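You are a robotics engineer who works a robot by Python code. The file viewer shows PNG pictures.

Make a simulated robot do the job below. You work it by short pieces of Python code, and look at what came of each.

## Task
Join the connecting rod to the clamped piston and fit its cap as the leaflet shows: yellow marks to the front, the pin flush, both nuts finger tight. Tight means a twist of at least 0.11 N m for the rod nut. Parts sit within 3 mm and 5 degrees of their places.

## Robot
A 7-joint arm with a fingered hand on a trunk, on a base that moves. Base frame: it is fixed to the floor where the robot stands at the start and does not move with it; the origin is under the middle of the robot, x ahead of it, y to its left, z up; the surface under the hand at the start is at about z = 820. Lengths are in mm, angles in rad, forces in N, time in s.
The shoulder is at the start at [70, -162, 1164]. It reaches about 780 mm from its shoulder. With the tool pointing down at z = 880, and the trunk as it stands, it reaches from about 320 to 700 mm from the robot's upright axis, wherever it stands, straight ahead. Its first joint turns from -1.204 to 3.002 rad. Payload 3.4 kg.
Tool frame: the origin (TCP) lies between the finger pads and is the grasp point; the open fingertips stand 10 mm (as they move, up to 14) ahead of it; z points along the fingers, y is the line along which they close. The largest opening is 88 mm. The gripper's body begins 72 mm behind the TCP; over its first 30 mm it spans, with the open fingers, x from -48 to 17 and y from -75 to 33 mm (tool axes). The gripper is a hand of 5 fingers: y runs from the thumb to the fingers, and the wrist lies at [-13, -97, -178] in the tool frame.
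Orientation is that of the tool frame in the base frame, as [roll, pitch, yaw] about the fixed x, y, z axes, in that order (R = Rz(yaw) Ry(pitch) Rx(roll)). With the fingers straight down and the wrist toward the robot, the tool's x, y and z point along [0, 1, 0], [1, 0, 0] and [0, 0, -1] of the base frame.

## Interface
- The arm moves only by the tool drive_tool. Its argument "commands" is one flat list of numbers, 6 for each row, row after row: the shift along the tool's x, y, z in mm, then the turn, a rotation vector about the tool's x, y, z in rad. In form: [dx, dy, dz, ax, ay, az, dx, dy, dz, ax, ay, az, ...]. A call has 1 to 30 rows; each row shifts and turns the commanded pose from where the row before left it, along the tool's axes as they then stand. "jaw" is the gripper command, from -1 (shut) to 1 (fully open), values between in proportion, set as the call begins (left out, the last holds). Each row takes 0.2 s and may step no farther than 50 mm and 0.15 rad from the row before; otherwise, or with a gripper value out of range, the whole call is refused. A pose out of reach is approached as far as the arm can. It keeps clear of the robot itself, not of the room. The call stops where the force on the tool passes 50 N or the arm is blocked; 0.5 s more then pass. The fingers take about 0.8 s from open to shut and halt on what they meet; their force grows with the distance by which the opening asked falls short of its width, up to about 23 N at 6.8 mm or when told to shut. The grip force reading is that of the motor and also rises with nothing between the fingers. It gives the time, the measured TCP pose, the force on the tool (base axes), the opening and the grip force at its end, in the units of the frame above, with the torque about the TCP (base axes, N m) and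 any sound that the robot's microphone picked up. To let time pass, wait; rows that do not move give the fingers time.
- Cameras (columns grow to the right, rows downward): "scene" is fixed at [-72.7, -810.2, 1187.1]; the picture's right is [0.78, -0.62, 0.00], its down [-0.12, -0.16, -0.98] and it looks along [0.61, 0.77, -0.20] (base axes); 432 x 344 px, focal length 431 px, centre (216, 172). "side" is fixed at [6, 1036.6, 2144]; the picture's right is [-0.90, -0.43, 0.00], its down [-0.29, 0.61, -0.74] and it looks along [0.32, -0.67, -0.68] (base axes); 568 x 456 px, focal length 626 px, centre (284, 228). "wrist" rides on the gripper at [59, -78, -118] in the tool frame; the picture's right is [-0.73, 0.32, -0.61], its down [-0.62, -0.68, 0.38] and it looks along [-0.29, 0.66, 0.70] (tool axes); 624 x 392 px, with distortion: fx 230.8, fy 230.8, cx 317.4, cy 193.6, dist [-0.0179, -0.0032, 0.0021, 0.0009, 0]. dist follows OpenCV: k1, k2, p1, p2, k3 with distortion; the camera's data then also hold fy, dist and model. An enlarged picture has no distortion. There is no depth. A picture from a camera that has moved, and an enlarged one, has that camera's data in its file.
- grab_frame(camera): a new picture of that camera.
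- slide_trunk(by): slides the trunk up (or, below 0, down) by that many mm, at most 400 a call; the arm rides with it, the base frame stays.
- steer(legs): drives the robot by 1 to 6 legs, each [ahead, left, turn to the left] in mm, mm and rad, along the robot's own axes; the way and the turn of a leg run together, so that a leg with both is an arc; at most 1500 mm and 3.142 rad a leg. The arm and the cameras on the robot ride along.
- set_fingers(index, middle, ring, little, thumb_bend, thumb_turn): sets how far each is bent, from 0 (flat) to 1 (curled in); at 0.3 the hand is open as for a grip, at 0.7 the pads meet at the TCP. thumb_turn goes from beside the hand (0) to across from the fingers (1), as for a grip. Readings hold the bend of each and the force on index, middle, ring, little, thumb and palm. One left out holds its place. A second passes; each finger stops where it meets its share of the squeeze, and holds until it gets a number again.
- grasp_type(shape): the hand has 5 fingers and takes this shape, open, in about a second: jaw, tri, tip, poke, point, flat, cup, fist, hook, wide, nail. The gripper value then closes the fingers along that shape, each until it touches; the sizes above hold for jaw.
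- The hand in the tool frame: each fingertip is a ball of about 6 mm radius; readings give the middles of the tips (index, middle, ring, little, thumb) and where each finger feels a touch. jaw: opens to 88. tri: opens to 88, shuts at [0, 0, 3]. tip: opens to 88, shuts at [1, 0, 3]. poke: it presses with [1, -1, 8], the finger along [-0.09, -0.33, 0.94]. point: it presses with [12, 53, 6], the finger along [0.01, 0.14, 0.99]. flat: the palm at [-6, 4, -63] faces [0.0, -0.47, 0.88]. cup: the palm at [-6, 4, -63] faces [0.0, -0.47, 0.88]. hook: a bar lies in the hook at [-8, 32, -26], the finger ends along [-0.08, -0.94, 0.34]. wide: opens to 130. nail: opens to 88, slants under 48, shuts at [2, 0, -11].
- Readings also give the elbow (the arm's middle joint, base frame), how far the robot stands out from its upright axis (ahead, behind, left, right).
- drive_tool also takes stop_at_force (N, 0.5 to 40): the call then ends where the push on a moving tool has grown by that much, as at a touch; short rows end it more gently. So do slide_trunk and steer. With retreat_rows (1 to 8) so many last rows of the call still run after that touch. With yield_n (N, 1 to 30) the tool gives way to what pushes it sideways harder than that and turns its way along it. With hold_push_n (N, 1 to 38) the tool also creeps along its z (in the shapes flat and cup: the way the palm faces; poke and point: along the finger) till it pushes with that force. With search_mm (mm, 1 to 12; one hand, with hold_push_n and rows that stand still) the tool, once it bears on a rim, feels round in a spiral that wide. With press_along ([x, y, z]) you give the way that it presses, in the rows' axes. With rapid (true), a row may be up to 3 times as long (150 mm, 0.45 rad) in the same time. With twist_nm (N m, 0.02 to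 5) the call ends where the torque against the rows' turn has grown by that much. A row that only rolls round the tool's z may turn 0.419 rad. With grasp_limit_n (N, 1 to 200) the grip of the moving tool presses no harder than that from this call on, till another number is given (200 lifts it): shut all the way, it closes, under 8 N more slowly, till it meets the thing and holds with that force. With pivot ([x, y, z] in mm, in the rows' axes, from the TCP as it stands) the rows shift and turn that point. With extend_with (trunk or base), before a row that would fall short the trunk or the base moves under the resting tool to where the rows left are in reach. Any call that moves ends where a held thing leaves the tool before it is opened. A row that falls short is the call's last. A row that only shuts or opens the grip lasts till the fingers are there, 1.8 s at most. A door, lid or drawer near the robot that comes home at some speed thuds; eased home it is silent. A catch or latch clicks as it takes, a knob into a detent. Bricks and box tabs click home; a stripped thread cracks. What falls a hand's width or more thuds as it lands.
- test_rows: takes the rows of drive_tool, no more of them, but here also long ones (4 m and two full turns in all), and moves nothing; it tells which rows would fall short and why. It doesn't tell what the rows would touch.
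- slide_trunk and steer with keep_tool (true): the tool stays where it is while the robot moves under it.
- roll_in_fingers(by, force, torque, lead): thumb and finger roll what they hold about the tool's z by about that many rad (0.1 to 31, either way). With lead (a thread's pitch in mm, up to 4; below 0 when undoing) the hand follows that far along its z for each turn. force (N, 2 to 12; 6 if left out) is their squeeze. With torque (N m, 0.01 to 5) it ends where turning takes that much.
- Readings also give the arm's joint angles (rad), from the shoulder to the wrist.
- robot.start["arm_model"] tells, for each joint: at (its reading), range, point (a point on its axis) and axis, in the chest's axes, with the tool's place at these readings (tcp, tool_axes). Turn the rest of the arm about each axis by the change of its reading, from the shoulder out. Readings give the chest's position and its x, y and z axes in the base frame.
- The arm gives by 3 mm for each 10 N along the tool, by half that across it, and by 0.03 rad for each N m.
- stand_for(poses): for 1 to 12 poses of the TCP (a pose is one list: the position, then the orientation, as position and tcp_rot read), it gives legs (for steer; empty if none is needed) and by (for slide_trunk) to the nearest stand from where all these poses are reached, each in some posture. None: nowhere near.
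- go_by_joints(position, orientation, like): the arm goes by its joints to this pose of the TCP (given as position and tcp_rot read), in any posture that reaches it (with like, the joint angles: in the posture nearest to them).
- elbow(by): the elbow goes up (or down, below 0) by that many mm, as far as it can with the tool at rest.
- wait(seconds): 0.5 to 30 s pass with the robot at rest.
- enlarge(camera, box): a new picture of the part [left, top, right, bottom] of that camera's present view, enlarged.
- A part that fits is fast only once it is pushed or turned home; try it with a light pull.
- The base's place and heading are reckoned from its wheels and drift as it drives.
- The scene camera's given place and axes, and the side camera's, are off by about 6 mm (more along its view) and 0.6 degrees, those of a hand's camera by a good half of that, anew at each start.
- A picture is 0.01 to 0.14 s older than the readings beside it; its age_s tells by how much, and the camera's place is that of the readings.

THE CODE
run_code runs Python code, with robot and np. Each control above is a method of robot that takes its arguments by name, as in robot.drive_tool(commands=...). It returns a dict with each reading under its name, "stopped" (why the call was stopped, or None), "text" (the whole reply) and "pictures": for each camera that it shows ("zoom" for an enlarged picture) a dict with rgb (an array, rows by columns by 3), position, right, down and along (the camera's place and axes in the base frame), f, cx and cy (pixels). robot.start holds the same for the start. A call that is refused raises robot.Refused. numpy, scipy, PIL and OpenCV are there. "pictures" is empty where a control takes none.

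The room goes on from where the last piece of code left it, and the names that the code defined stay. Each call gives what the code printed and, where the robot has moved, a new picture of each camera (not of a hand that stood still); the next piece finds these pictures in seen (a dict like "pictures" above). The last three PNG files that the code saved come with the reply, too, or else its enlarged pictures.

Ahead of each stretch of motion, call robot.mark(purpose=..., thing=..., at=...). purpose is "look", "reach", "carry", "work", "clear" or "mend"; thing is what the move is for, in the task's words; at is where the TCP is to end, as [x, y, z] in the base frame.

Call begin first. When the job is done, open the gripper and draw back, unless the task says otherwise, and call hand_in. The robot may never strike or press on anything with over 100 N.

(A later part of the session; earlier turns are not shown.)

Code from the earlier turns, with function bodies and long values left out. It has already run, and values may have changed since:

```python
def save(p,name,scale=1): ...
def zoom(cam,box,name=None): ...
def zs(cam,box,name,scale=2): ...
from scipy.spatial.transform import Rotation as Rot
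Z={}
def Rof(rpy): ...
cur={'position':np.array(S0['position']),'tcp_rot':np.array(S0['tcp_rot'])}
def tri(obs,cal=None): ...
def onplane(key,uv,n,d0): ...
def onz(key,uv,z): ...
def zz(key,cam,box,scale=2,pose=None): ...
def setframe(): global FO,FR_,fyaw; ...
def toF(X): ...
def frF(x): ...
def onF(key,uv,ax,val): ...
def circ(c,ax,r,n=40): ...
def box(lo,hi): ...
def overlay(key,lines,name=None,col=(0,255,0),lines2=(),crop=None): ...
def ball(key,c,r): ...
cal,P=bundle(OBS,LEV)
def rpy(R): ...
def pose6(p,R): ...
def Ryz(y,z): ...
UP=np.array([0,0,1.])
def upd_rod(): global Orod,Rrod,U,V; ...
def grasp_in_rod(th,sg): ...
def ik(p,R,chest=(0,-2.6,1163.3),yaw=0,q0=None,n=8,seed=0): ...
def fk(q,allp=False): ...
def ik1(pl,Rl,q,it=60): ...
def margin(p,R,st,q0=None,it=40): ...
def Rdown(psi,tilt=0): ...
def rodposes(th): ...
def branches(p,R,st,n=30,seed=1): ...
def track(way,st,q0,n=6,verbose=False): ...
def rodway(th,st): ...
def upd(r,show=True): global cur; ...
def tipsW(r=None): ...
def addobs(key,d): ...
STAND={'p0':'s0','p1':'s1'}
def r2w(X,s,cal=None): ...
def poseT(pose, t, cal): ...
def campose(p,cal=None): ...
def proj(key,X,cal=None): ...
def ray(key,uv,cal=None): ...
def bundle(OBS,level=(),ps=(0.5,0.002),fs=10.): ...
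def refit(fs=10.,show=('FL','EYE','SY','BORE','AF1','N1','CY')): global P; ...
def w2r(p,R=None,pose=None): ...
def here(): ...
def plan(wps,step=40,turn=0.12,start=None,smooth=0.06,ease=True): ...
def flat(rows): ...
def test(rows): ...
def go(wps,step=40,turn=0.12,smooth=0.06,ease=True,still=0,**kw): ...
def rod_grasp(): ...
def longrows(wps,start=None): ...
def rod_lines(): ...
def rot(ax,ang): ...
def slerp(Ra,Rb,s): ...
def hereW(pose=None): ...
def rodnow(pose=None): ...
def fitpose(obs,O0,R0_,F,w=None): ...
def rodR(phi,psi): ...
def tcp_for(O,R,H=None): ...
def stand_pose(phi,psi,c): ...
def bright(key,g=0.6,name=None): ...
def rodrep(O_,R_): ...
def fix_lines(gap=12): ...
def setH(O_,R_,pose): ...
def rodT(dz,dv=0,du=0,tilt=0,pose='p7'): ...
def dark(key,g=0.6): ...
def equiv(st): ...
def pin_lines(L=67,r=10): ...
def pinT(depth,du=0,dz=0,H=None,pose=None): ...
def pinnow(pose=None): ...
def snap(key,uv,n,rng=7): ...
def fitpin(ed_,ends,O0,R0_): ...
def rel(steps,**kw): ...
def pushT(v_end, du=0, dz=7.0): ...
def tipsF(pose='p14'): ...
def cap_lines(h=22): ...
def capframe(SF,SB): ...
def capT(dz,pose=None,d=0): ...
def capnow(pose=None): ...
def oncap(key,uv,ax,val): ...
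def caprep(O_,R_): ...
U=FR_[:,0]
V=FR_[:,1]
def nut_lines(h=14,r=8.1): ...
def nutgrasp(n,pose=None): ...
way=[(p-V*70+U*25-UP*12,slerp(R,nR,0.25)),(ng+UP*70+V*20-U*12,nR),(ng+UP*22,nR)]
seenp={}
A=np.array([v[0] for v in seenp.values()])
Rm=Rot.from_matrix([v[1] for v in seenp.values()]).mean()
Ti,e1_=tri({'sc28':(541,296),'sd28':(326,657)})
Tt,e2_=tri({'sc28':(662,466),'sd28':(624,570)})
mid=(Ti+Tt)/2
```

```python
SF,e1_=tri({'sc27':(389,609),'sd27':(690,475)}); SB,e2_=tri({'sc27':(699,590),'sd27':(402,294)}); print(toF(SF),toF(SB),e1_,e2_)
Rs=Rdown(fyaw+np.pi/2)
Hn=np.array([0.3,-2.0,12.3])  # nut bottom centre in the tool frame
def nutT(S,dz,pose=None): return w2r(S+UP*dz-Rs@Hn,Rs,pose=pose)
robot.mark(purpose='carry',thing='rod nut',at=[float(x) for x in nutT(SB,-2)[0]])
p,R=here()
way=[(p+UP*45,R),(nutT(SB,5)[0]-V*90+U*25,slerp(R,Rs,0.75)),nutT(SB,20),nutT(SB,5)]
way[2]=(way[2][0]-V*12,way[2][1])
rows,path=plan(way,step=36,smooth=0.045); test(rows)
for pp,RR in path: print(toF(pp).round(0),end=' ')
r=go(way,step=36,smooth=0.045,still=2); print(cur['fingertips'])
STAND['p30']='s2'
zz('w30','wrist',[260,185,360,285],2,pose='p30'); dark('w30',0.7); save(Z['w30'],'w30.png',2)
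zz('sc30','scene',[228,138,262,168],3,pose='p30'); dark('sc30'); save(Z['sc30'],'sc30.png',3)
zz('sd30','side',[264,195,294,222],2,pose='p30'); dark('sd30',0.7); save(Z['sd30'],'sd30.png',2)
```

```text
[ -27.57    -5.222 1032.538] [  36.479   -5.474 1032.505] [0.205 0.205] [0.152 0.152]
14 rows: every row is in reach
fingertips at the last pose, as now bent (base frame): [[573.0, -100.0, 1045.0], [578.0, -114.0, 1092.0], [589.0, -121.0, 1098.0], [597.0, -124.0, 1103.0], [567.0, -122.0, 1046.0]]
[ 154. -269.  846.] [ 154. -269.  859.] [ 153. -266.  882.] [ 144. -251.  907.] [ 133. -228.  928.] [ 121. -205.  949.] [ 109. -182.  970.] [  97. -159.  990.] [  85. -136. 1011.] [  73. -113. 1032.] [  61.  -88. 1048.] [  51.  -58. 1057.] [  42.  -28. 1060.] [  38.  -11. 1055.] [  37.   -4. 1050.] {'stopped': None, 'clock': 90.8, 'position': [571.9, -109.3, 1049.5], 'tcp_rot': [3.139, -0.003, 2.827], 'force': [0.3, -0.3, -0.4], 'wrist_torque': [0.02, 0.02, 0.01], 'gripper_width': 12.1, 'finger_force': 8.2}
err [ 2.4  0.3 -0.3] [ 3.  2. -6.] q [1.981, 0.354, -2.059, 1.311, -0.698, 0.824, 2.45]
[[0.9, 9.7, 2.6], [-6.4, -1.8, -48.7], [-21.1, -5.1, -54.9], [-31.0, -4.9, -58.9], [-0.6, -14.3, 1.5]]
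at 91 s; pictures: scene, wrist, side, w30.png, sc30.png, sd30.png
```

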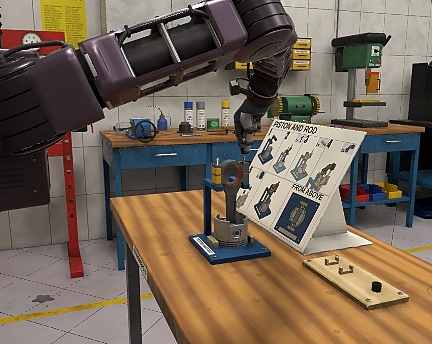

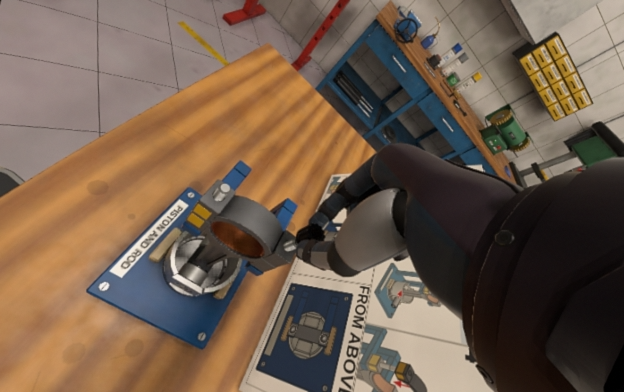

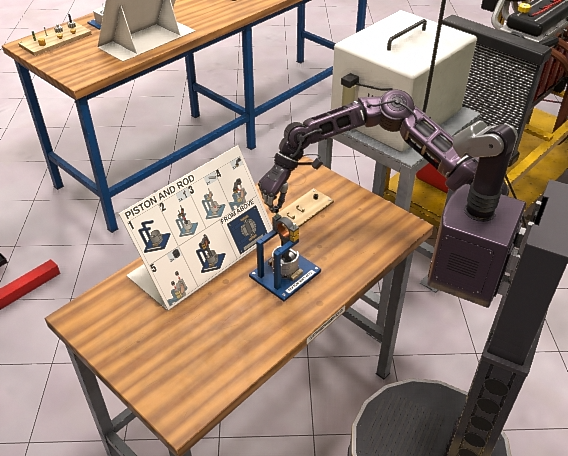

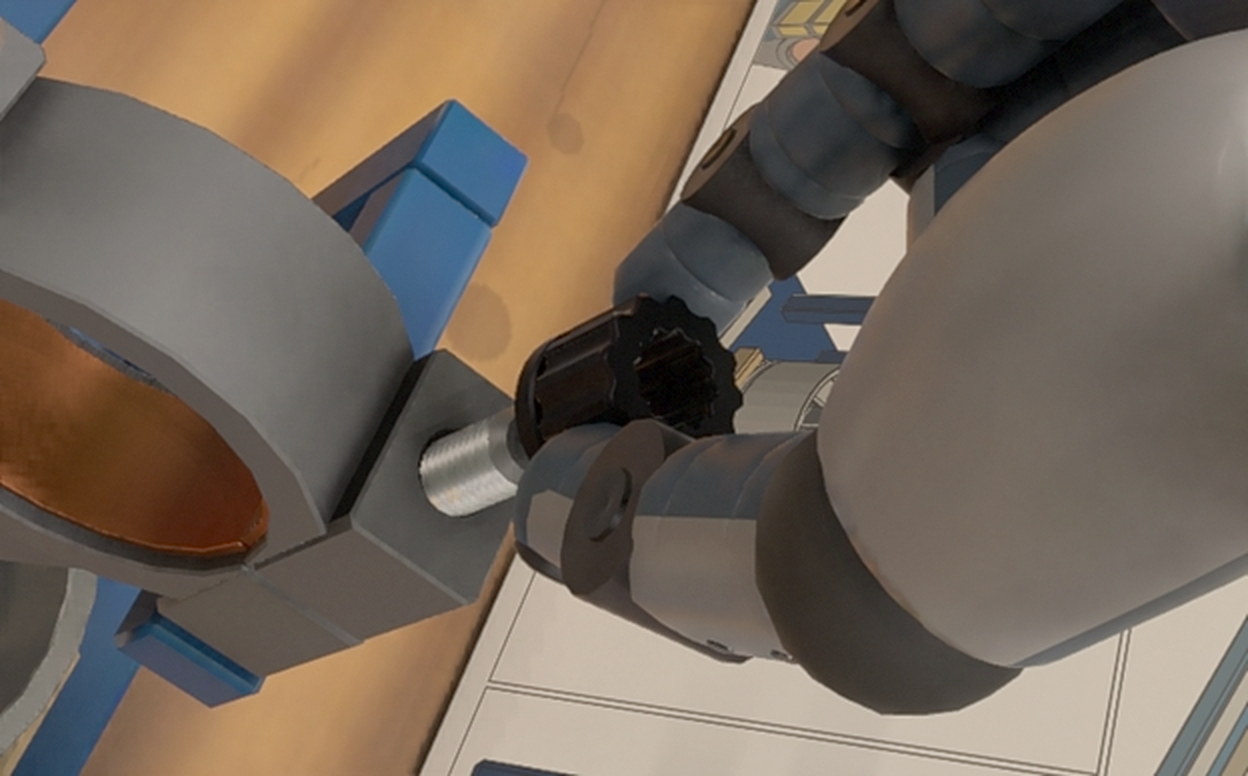

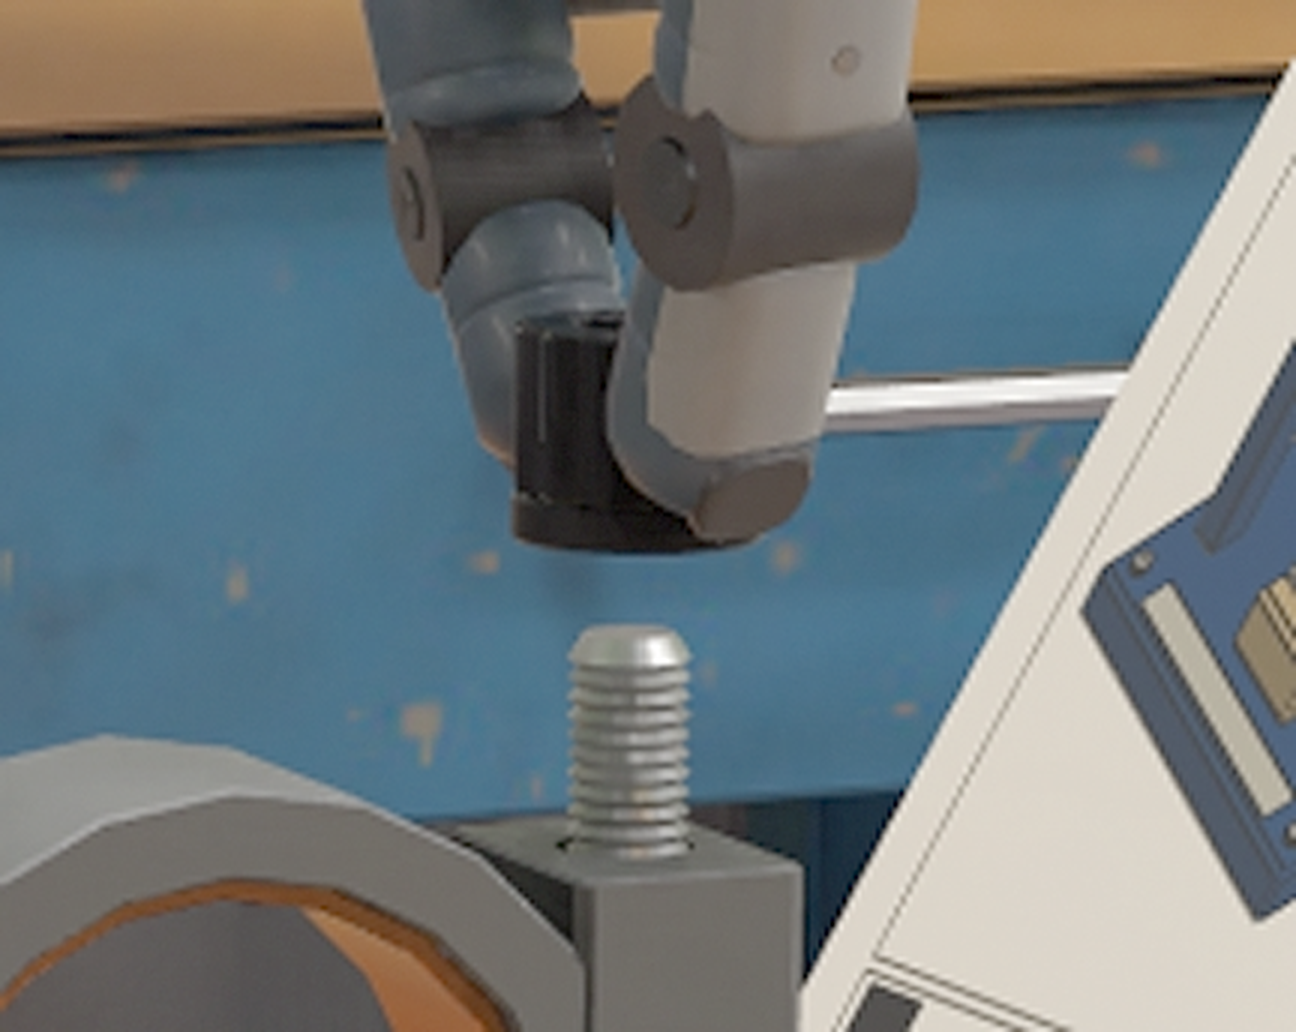

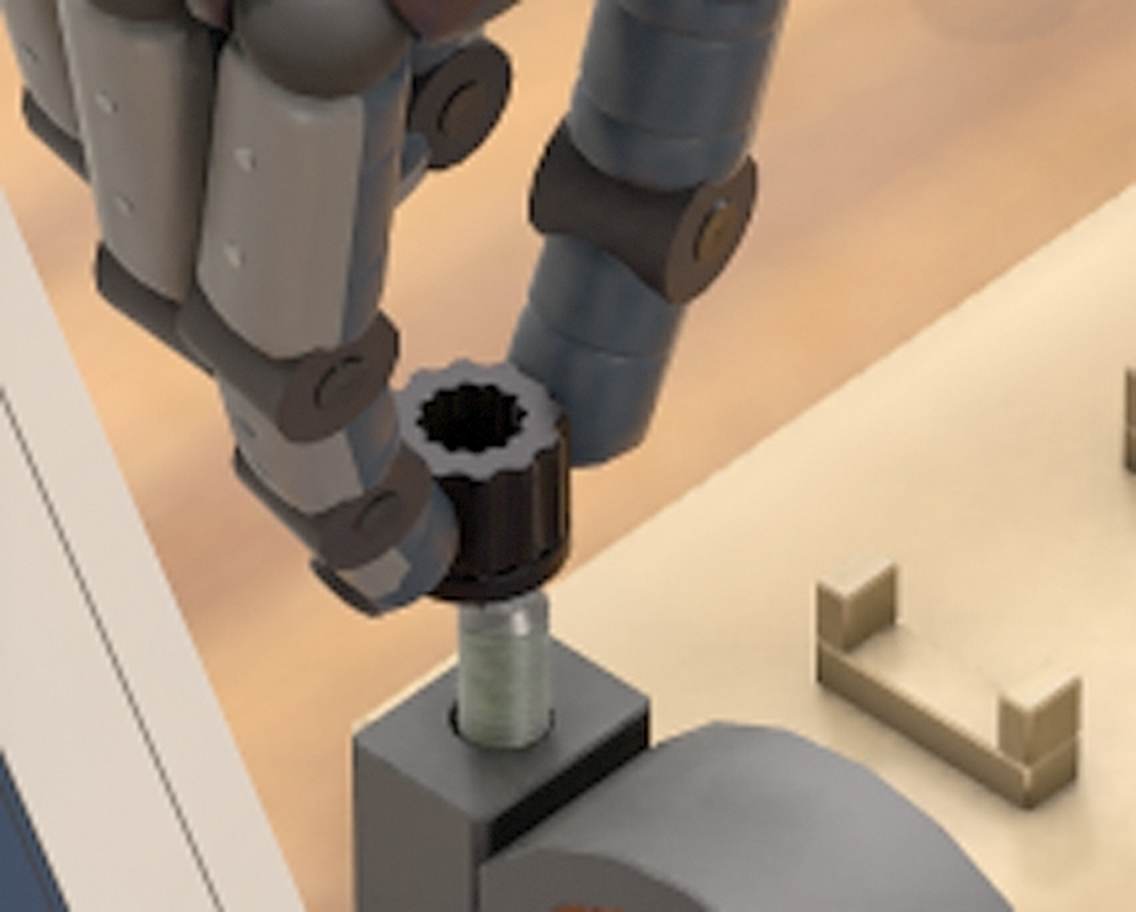

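```python
Nt,e=tri({'sd30':(473,417),'sc30':(638,322)}); print((Nt-SB)@FR_,e)
print('stud in pics',proj('sc30',SB),proj('sd30',SB),proj('sd30',SB-UP*14.5),proj('w30',SB-UP*14.5))
for k in('sd30','sc30','w30'): overlay(k,[l+Nt-UP*14 for l in nut_lines()],lines2=[circ(SB-UP*d,UP,4) for d in(1.5,14.5)])
```

```text
[ 1.34  2.14 19.95] [0.128 0.128]
stud in pics [630.501 633.12 ] [504.414 593.043] [505.595 721.759] [439.6   481.691]
at 91 s; pictures: o_sd30.png, o_sc30.png, o_w30.png
```

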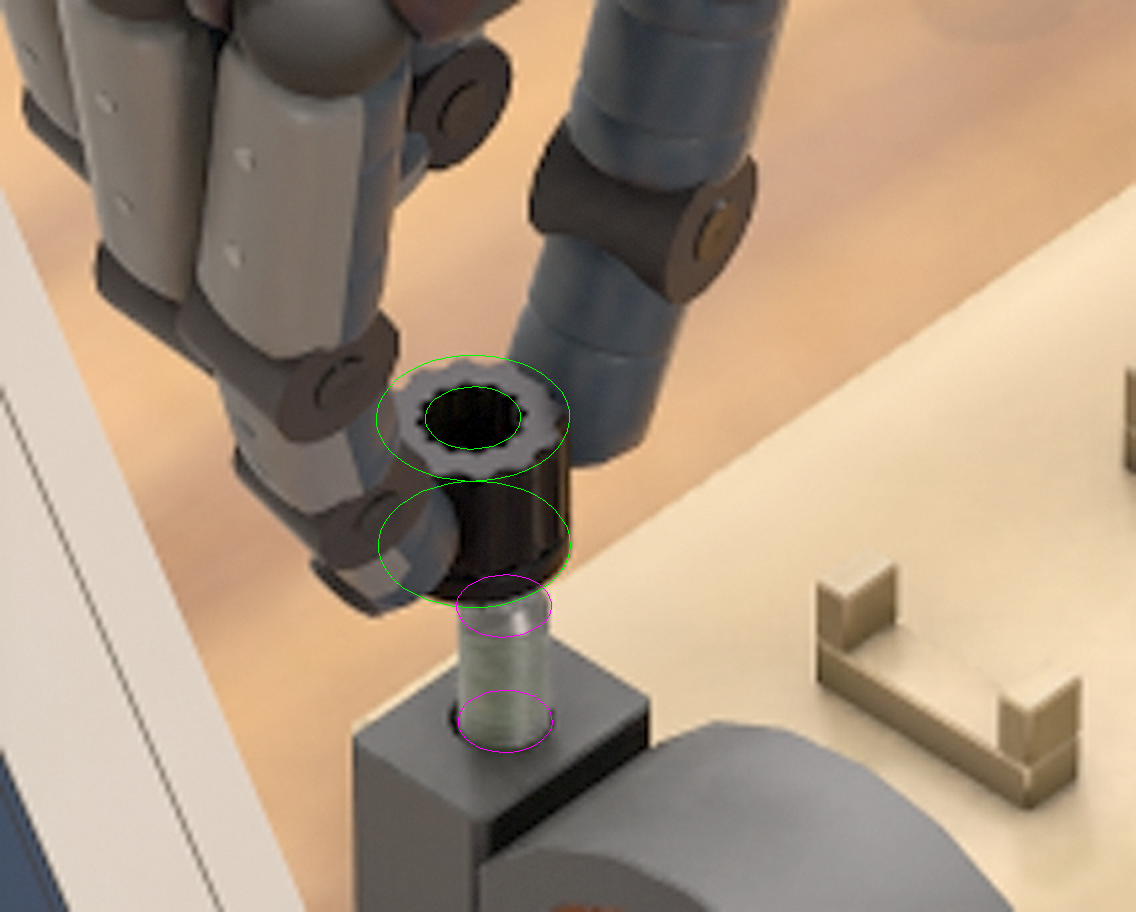

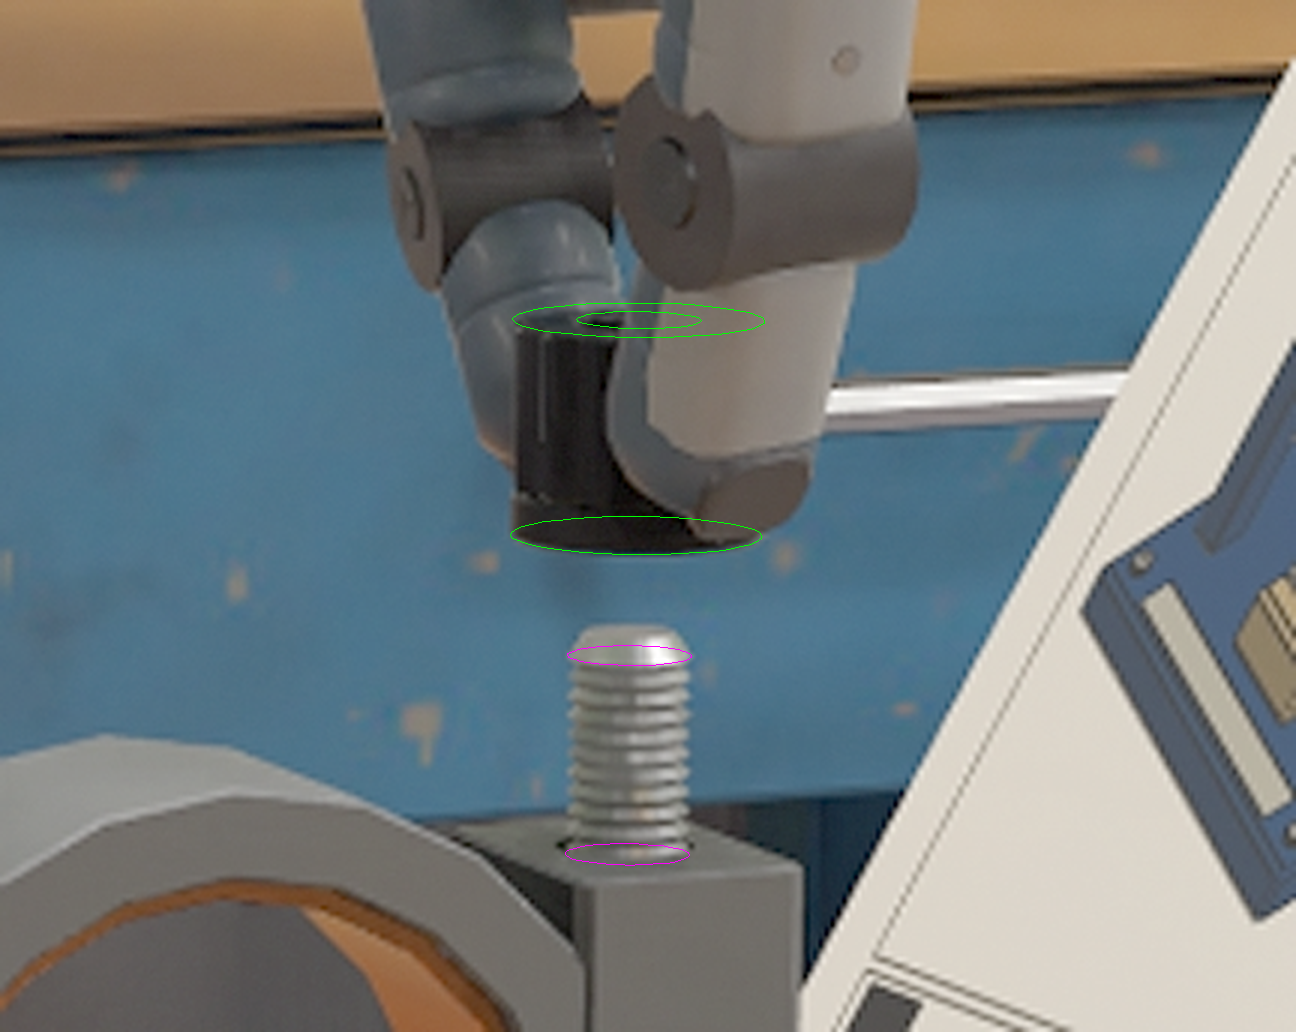

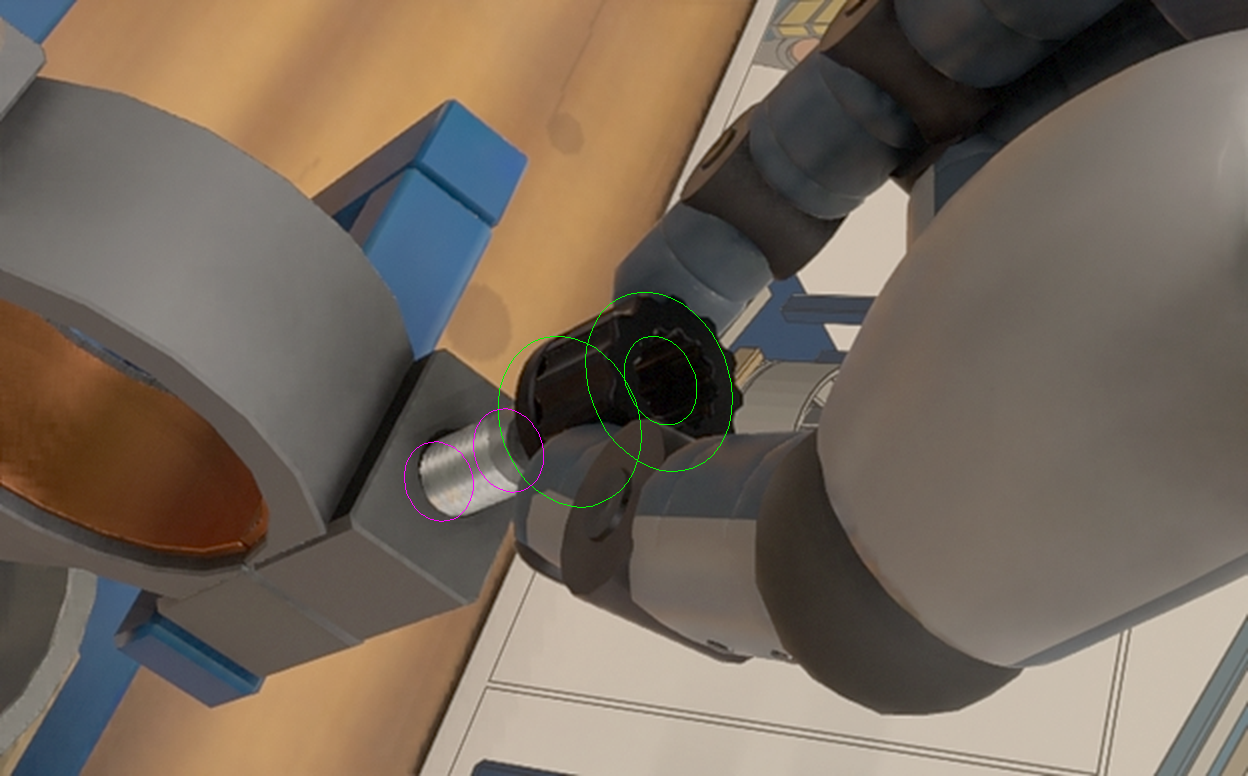

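```python
r=rel([-U*0.8-V*1.3-UP*2.0,-U*0.5-V*0.8-UP*2.0,np.zeros(3)])
STAND['p31']='s2'
zz('n31s','scene',[228,138,262,168],3,pose='p31'); zz('n31d','side',[264,195,294,222],2,pose='p31'); zz('n31w','wrist',[260,185,360,285],1,pose='p31')
nl=[np.array(L)+SB+UP*1.95 for L in nut_lines()]
for k in['n31s','n31d']:
    dark(k); overlay(k,nl,lines2=[[SB-UP*14,SB+UP*25]])
save(Z['n31w'],'n31w.png',1)
print(cur['text'])
```

```text
{'stopped': None, 'clock': 92.0, 'position': [569.4, -109.7, 1045.2], 'tcp_rot': [3.139, -0.003, 2.827], 'force': [-0.3, -0.6, 0.5], 'wrist_torque': [-0.01, 0.01, -0.03], 'gripper_width': 12.1, 'finger_force': 8.0}
mean None ff [7.2, 0.1, 0.0, 0.1, 7.2, 0.0]
clock: 92.0
position: [569.4, -109.7, 1045.2]
tcp_rot: [3.139, -0.003, 2.827]
force: [-0.3, -0.6, 0.5]
wrist_torque: [-0.01, 0.01, -0.03]
gripper_width: 12.1
finger_force: 8.0
shape: tip
bend: [0.66, 1.0, 1.0, 1.0, 0.63, 1.0]
finger forces: [7.2, 0.1, 0.0, 0.1, 7.2, 0.0]
fingertips: [[0.9, 9.7, 2.6], [-6.4, -1.8, -48.7], [-21.1, -5.1, -54.9], [-31.0, -4.9, -58.9], [-0.6, -14.3, 1.5]]
touch: [[1.2, 6.1, 2.9], -, -, -, [0.1, -9.7, 1.9]]
joint angles: [1.979, 0.365, -2.066, 1.332, -0.705, 0.808, 2.454]
elbow: [346.9, -369.6, 1266.9]
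joints allow a turn about the tool's z of: [0.524, -0.524]
trunk travel left (down, up): [-646.0, 294.0]
robot x, y, heading: [9.6, -99.9, -0.051]
stands out: [613.0, 261.0, 261.0, 326.0]
chest position: [13.4, -101.7, 1161.0]
chest axes: [[0.9987, -0.0518, -0.0012], [0.0518, 0.9987, 0.0012], [0.0011, -0.0012, 1.0]]
at 92 s; pictures: scene, wrist, side, o_n31s.png, o_n31d.png, n31w.png
```

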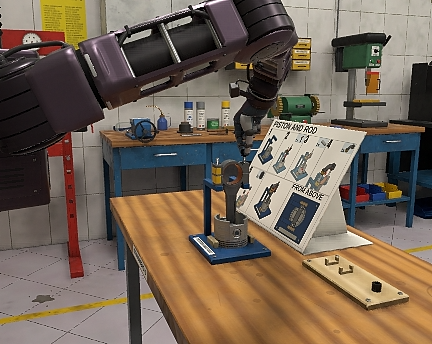

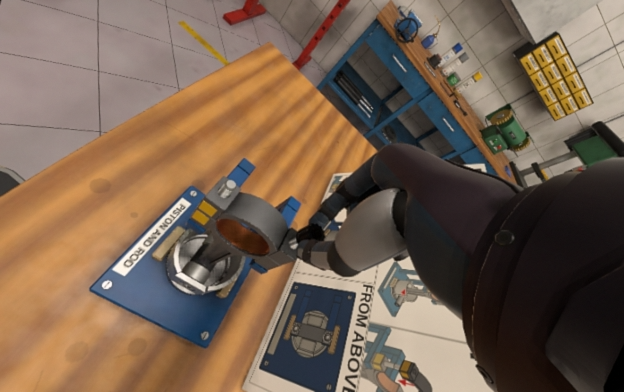

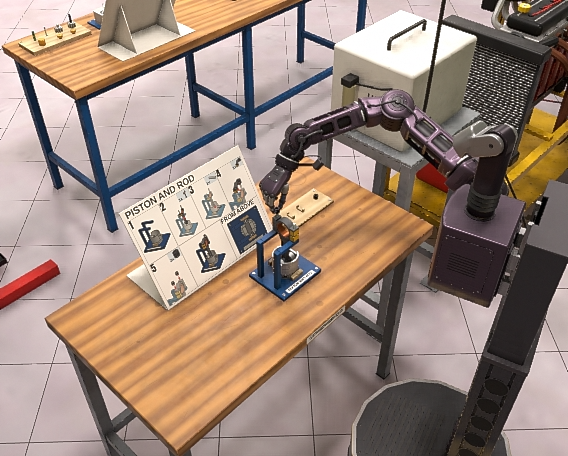

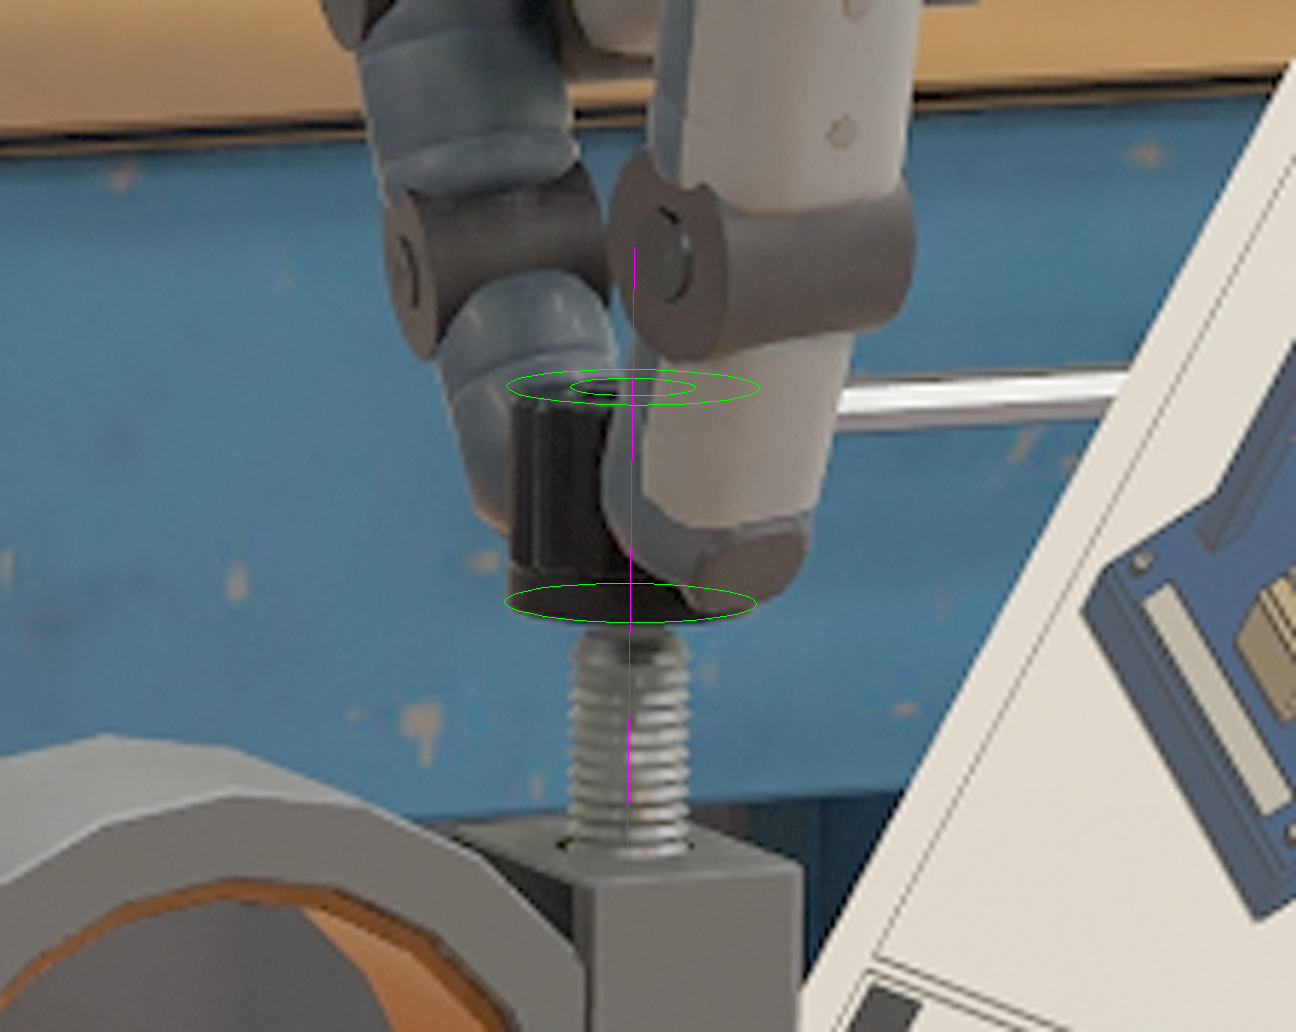

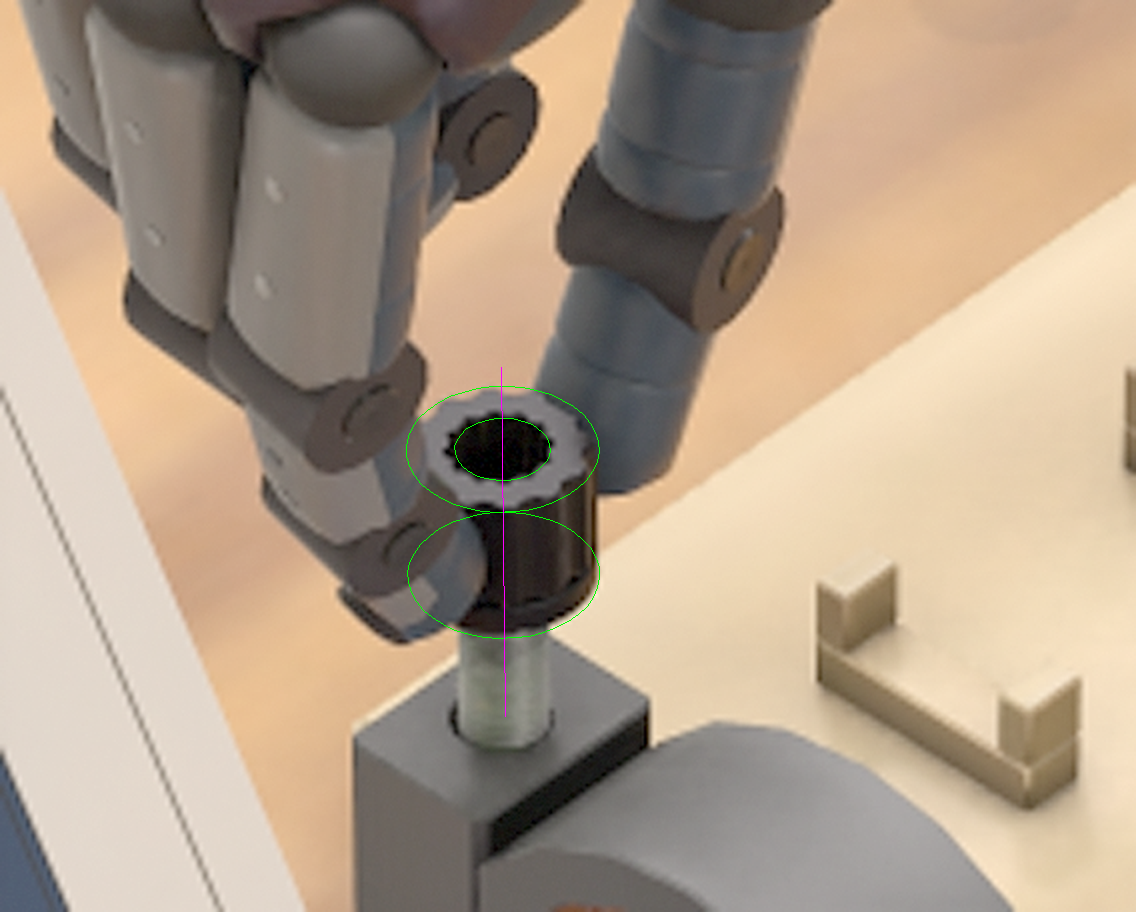

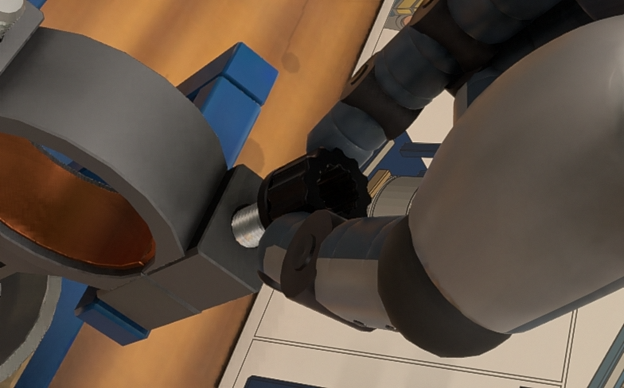

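```python
r=rel([-UP*1.0,-UP*0.8,-UP*0.7,-UP*0.6,-UP*0.6,-UP*0.5,-UP*0.5,-UP*0.5],stop_at_force=2.0)
STAND['p32']='s2'
zz('n32s','scene',[228,138,262,168],3,pose='p32'); zz('n32d','side',[264,195,294,222],2,pose='p32')
nl=[np.array(L)+SB+UP*0 for L in nut_lines()]
for k in['n32s','n32d']:
    dark(k); overlay(k,nl,lines2=[[SB-UP*14,SB+UP*25]])
print(cur['text'])
```

```text
{'stopped': None, 'clock': 94.0, 'position': [568.4, -110.0, 1038.3], 'tcp_rot': [3.139, -0.003, 2.827], 'force': [1.0, -0.2, -0.1], 'wrist_torque': [-0.01, -0.01, 0.02], 'gripper_width': 12.1, 'finger_force': 8.4}
mean None ff [7.1, 0.0, 0.0, 0.1, 7.1, 0.0]
clock: 94.0
position: [568.4, -110.0, 1038.3]
tcp_rot: [3.139, -0.003, 2.827]
force: [1.0, -0.2, -0.1]
wrist_torque: [-0.01, -0.01, 0.02]
gripper_width: 12.1
finger_force: 8.4
shape: tip
bend: [0.66, 1.0, 1.0, 1.0, 0.63, 1.0]
finger forces: [7.1, 0.0, 0.0, 0.1, 7.1, 0.0]
fingertips: [[0.9, 9.7, 2.6], [-6.4, -1.8, -48.7], [-21.1, -5.1, -54.9], [-31.0, -4.9, -58.9], [-0.6, -14.3, 1.5]]
touch: [[0.9, 6.1, 2.1], -, -, -, [0.1, -10.0, 2.3]]
joint angles: [1.97, 0.365, -2.07, 1.337, -0.71, 0.794, 2.454]
elbow: [347.2, -367.9, 1261.7]
joints allow a turn about the tool's z of: [0.524, -0.698]
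trunk travel left (down, up): [-646.0, 294.0]
robot x, y, heading: [9.6, -99.9, -0.051]
stands out: [612.0, 261.0, 261.0, 326.0]
chest position: [13.4, -101.7, 1160.9]
chest axes: [[0.9987, -0.0519, -0.0012], [0.0519, 0.9987, 0.0012], [0.0011, -0.0012, 1.0]]
at 94 s; pictures: scene, wrist, side, n32d.png, o_n32s.png, o_n32d.png
```

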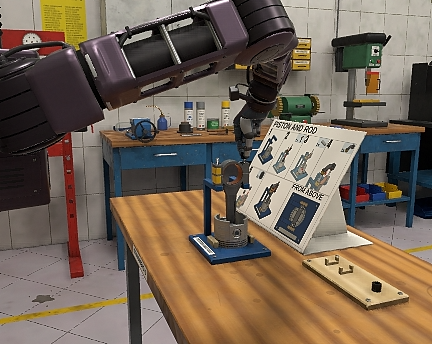

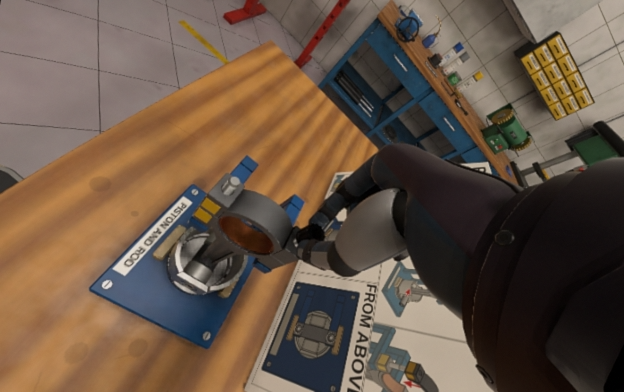

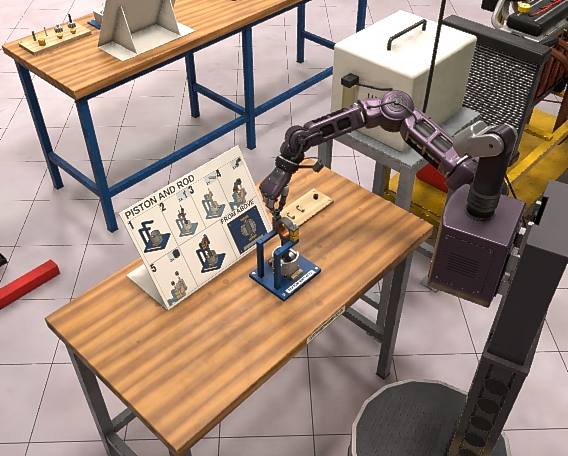

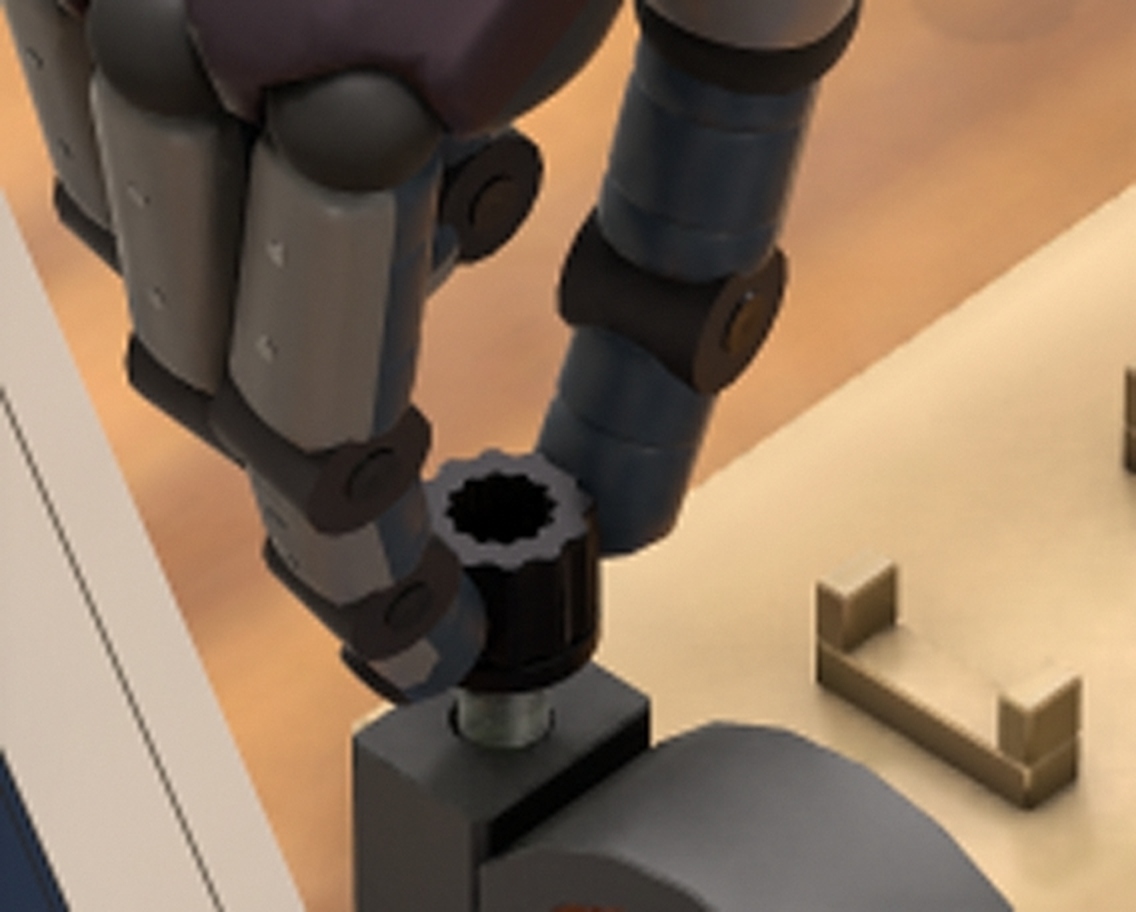

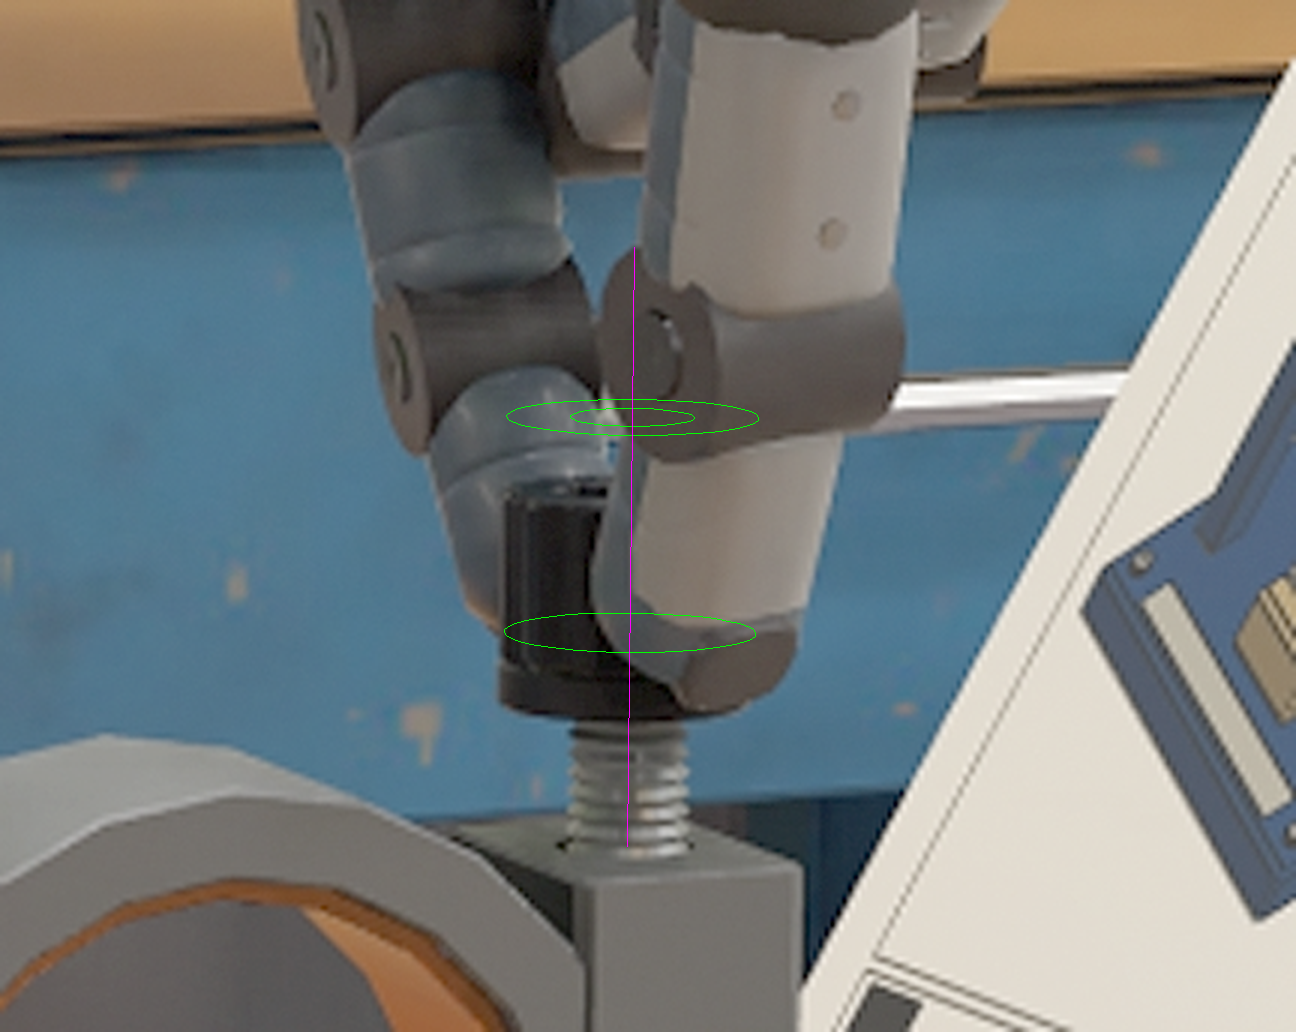

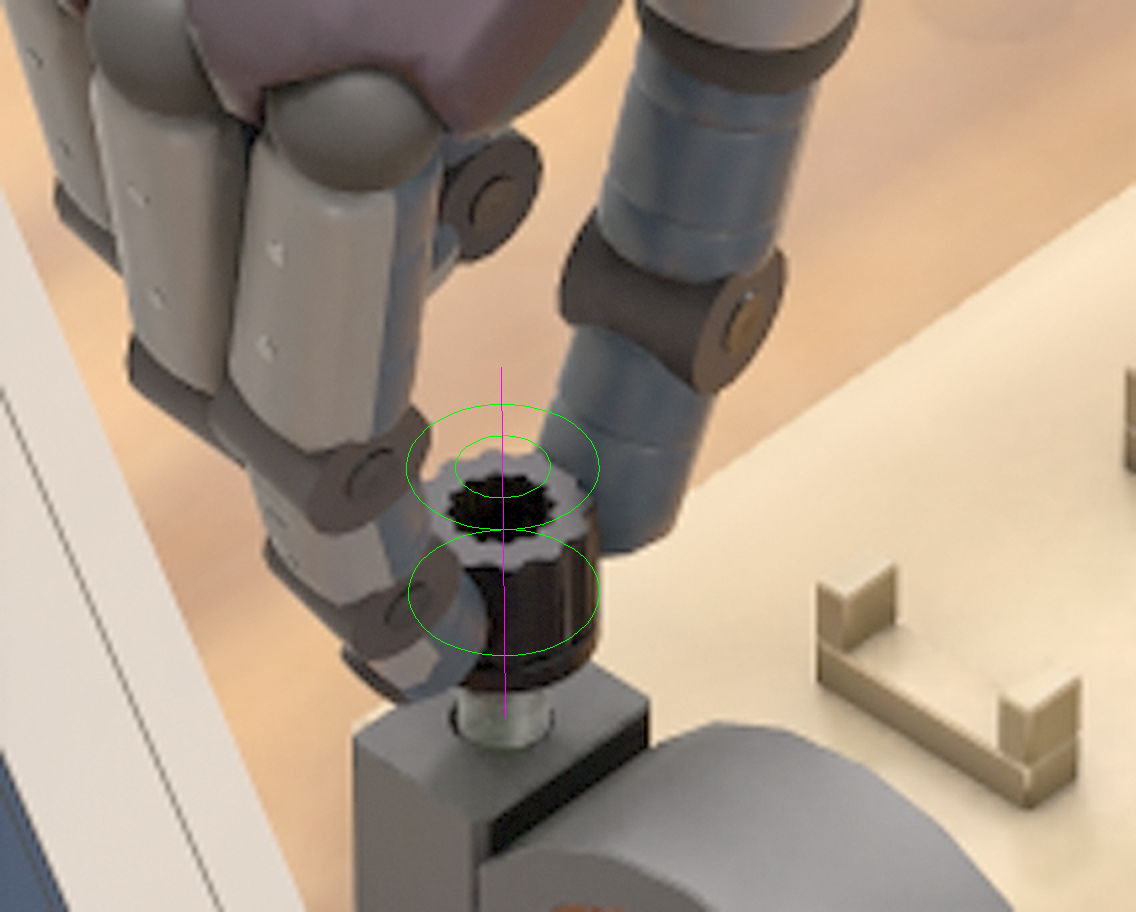

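```python
r=rel([-UP*0.8]*10,stop_at_force=2.0)
STAND['p33']='s2'
zz('n33s','scene',[228,138,262,168],3,pose='p33'); zz('n33d','side',[264,195,294,222],2,pose='p33')
nl=[np.array(L)+SB-UP*14.4 for L in nut_lines()]
for k in['n33s','n33d']:
    dark(k); overlay(k,nl,lines2=[[SB-UP*14,SB+UP*25]])
print(cur['text'])
```

```text
{'stopped': "stopped in row 8: the force on the tool changed by as much as was asked; the commanded pose now lies on the row's line, as far along as the tool got", 'clock': 96.0, 'position': [570.1, -111.3, 1036.3], 'tcp_rot': [3.139, -0.003, 2.827], 'force': [1.6, -1.4, -0.8], 'wrist_torque': [0.04, 0.01, -0.01], 'gripper_width': 12.3, 'finger_force': 8.3}
mean None ff [7.3, 0.0, 0.1, 0.1, 7.7, 0.0]
clock: 96.0
position: [570.1, -111.3, 1036.3]
tcp_rot: [3.139, -0.003, 2.827]
force: [1.6, -1.4, -0.8]
wrist_torque: [0.04, 0.01, -0.01]
gripper_width: 12.3
finger_force: 8.3
shape: tip
bend: [0.66, 1.0, 1.0, 1.0, 0.62, 1.0]
finger forces: [7.3, 0.0, 0.1, 0.1, 7.7, 0.0]
fingertips: [[0.9, 9.7, 2.6], [-6.4, -1.8, -48.7], [-20.9, -3.8, -54.8], [-31.0, -4.9, -58.9], [0.8, -14.2, 1.3]]
touch: [[1.2, 5.9, 3.2], -, -, -, [0.6, -9.2, 1.2]]
joint angles: [1.967, 0.367, -2.073, 1.344, -0.714, 0.785, 2.454]
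elbow: [349.1, -372.2, 1263.2]
joints allow a turn about the tool's z of: [0.524, -0.698]
trunk travel left (down, up): [-647.0, 293.0]
robot x, y, heading: [9.6, -99.9, -0.051]
stands out: [612.0, 261.0, 261.0, 327.0]
chest position: [13.8, -102.0, 1160.9]
chest axes: [[0.9987, -0.0518, -0.0016], [0.0518, 0.9987, 0.0014], [0.0015, -0.0015, 1.0]]
stopped in row 8: the force on the tool changed by as much as was asked; the commanded pose now lies on the row's line, as far along as the tool got
at 96 s; pictures: scene, wrist, side, n33d.png, o_n33s.png, o_n33d.png
```

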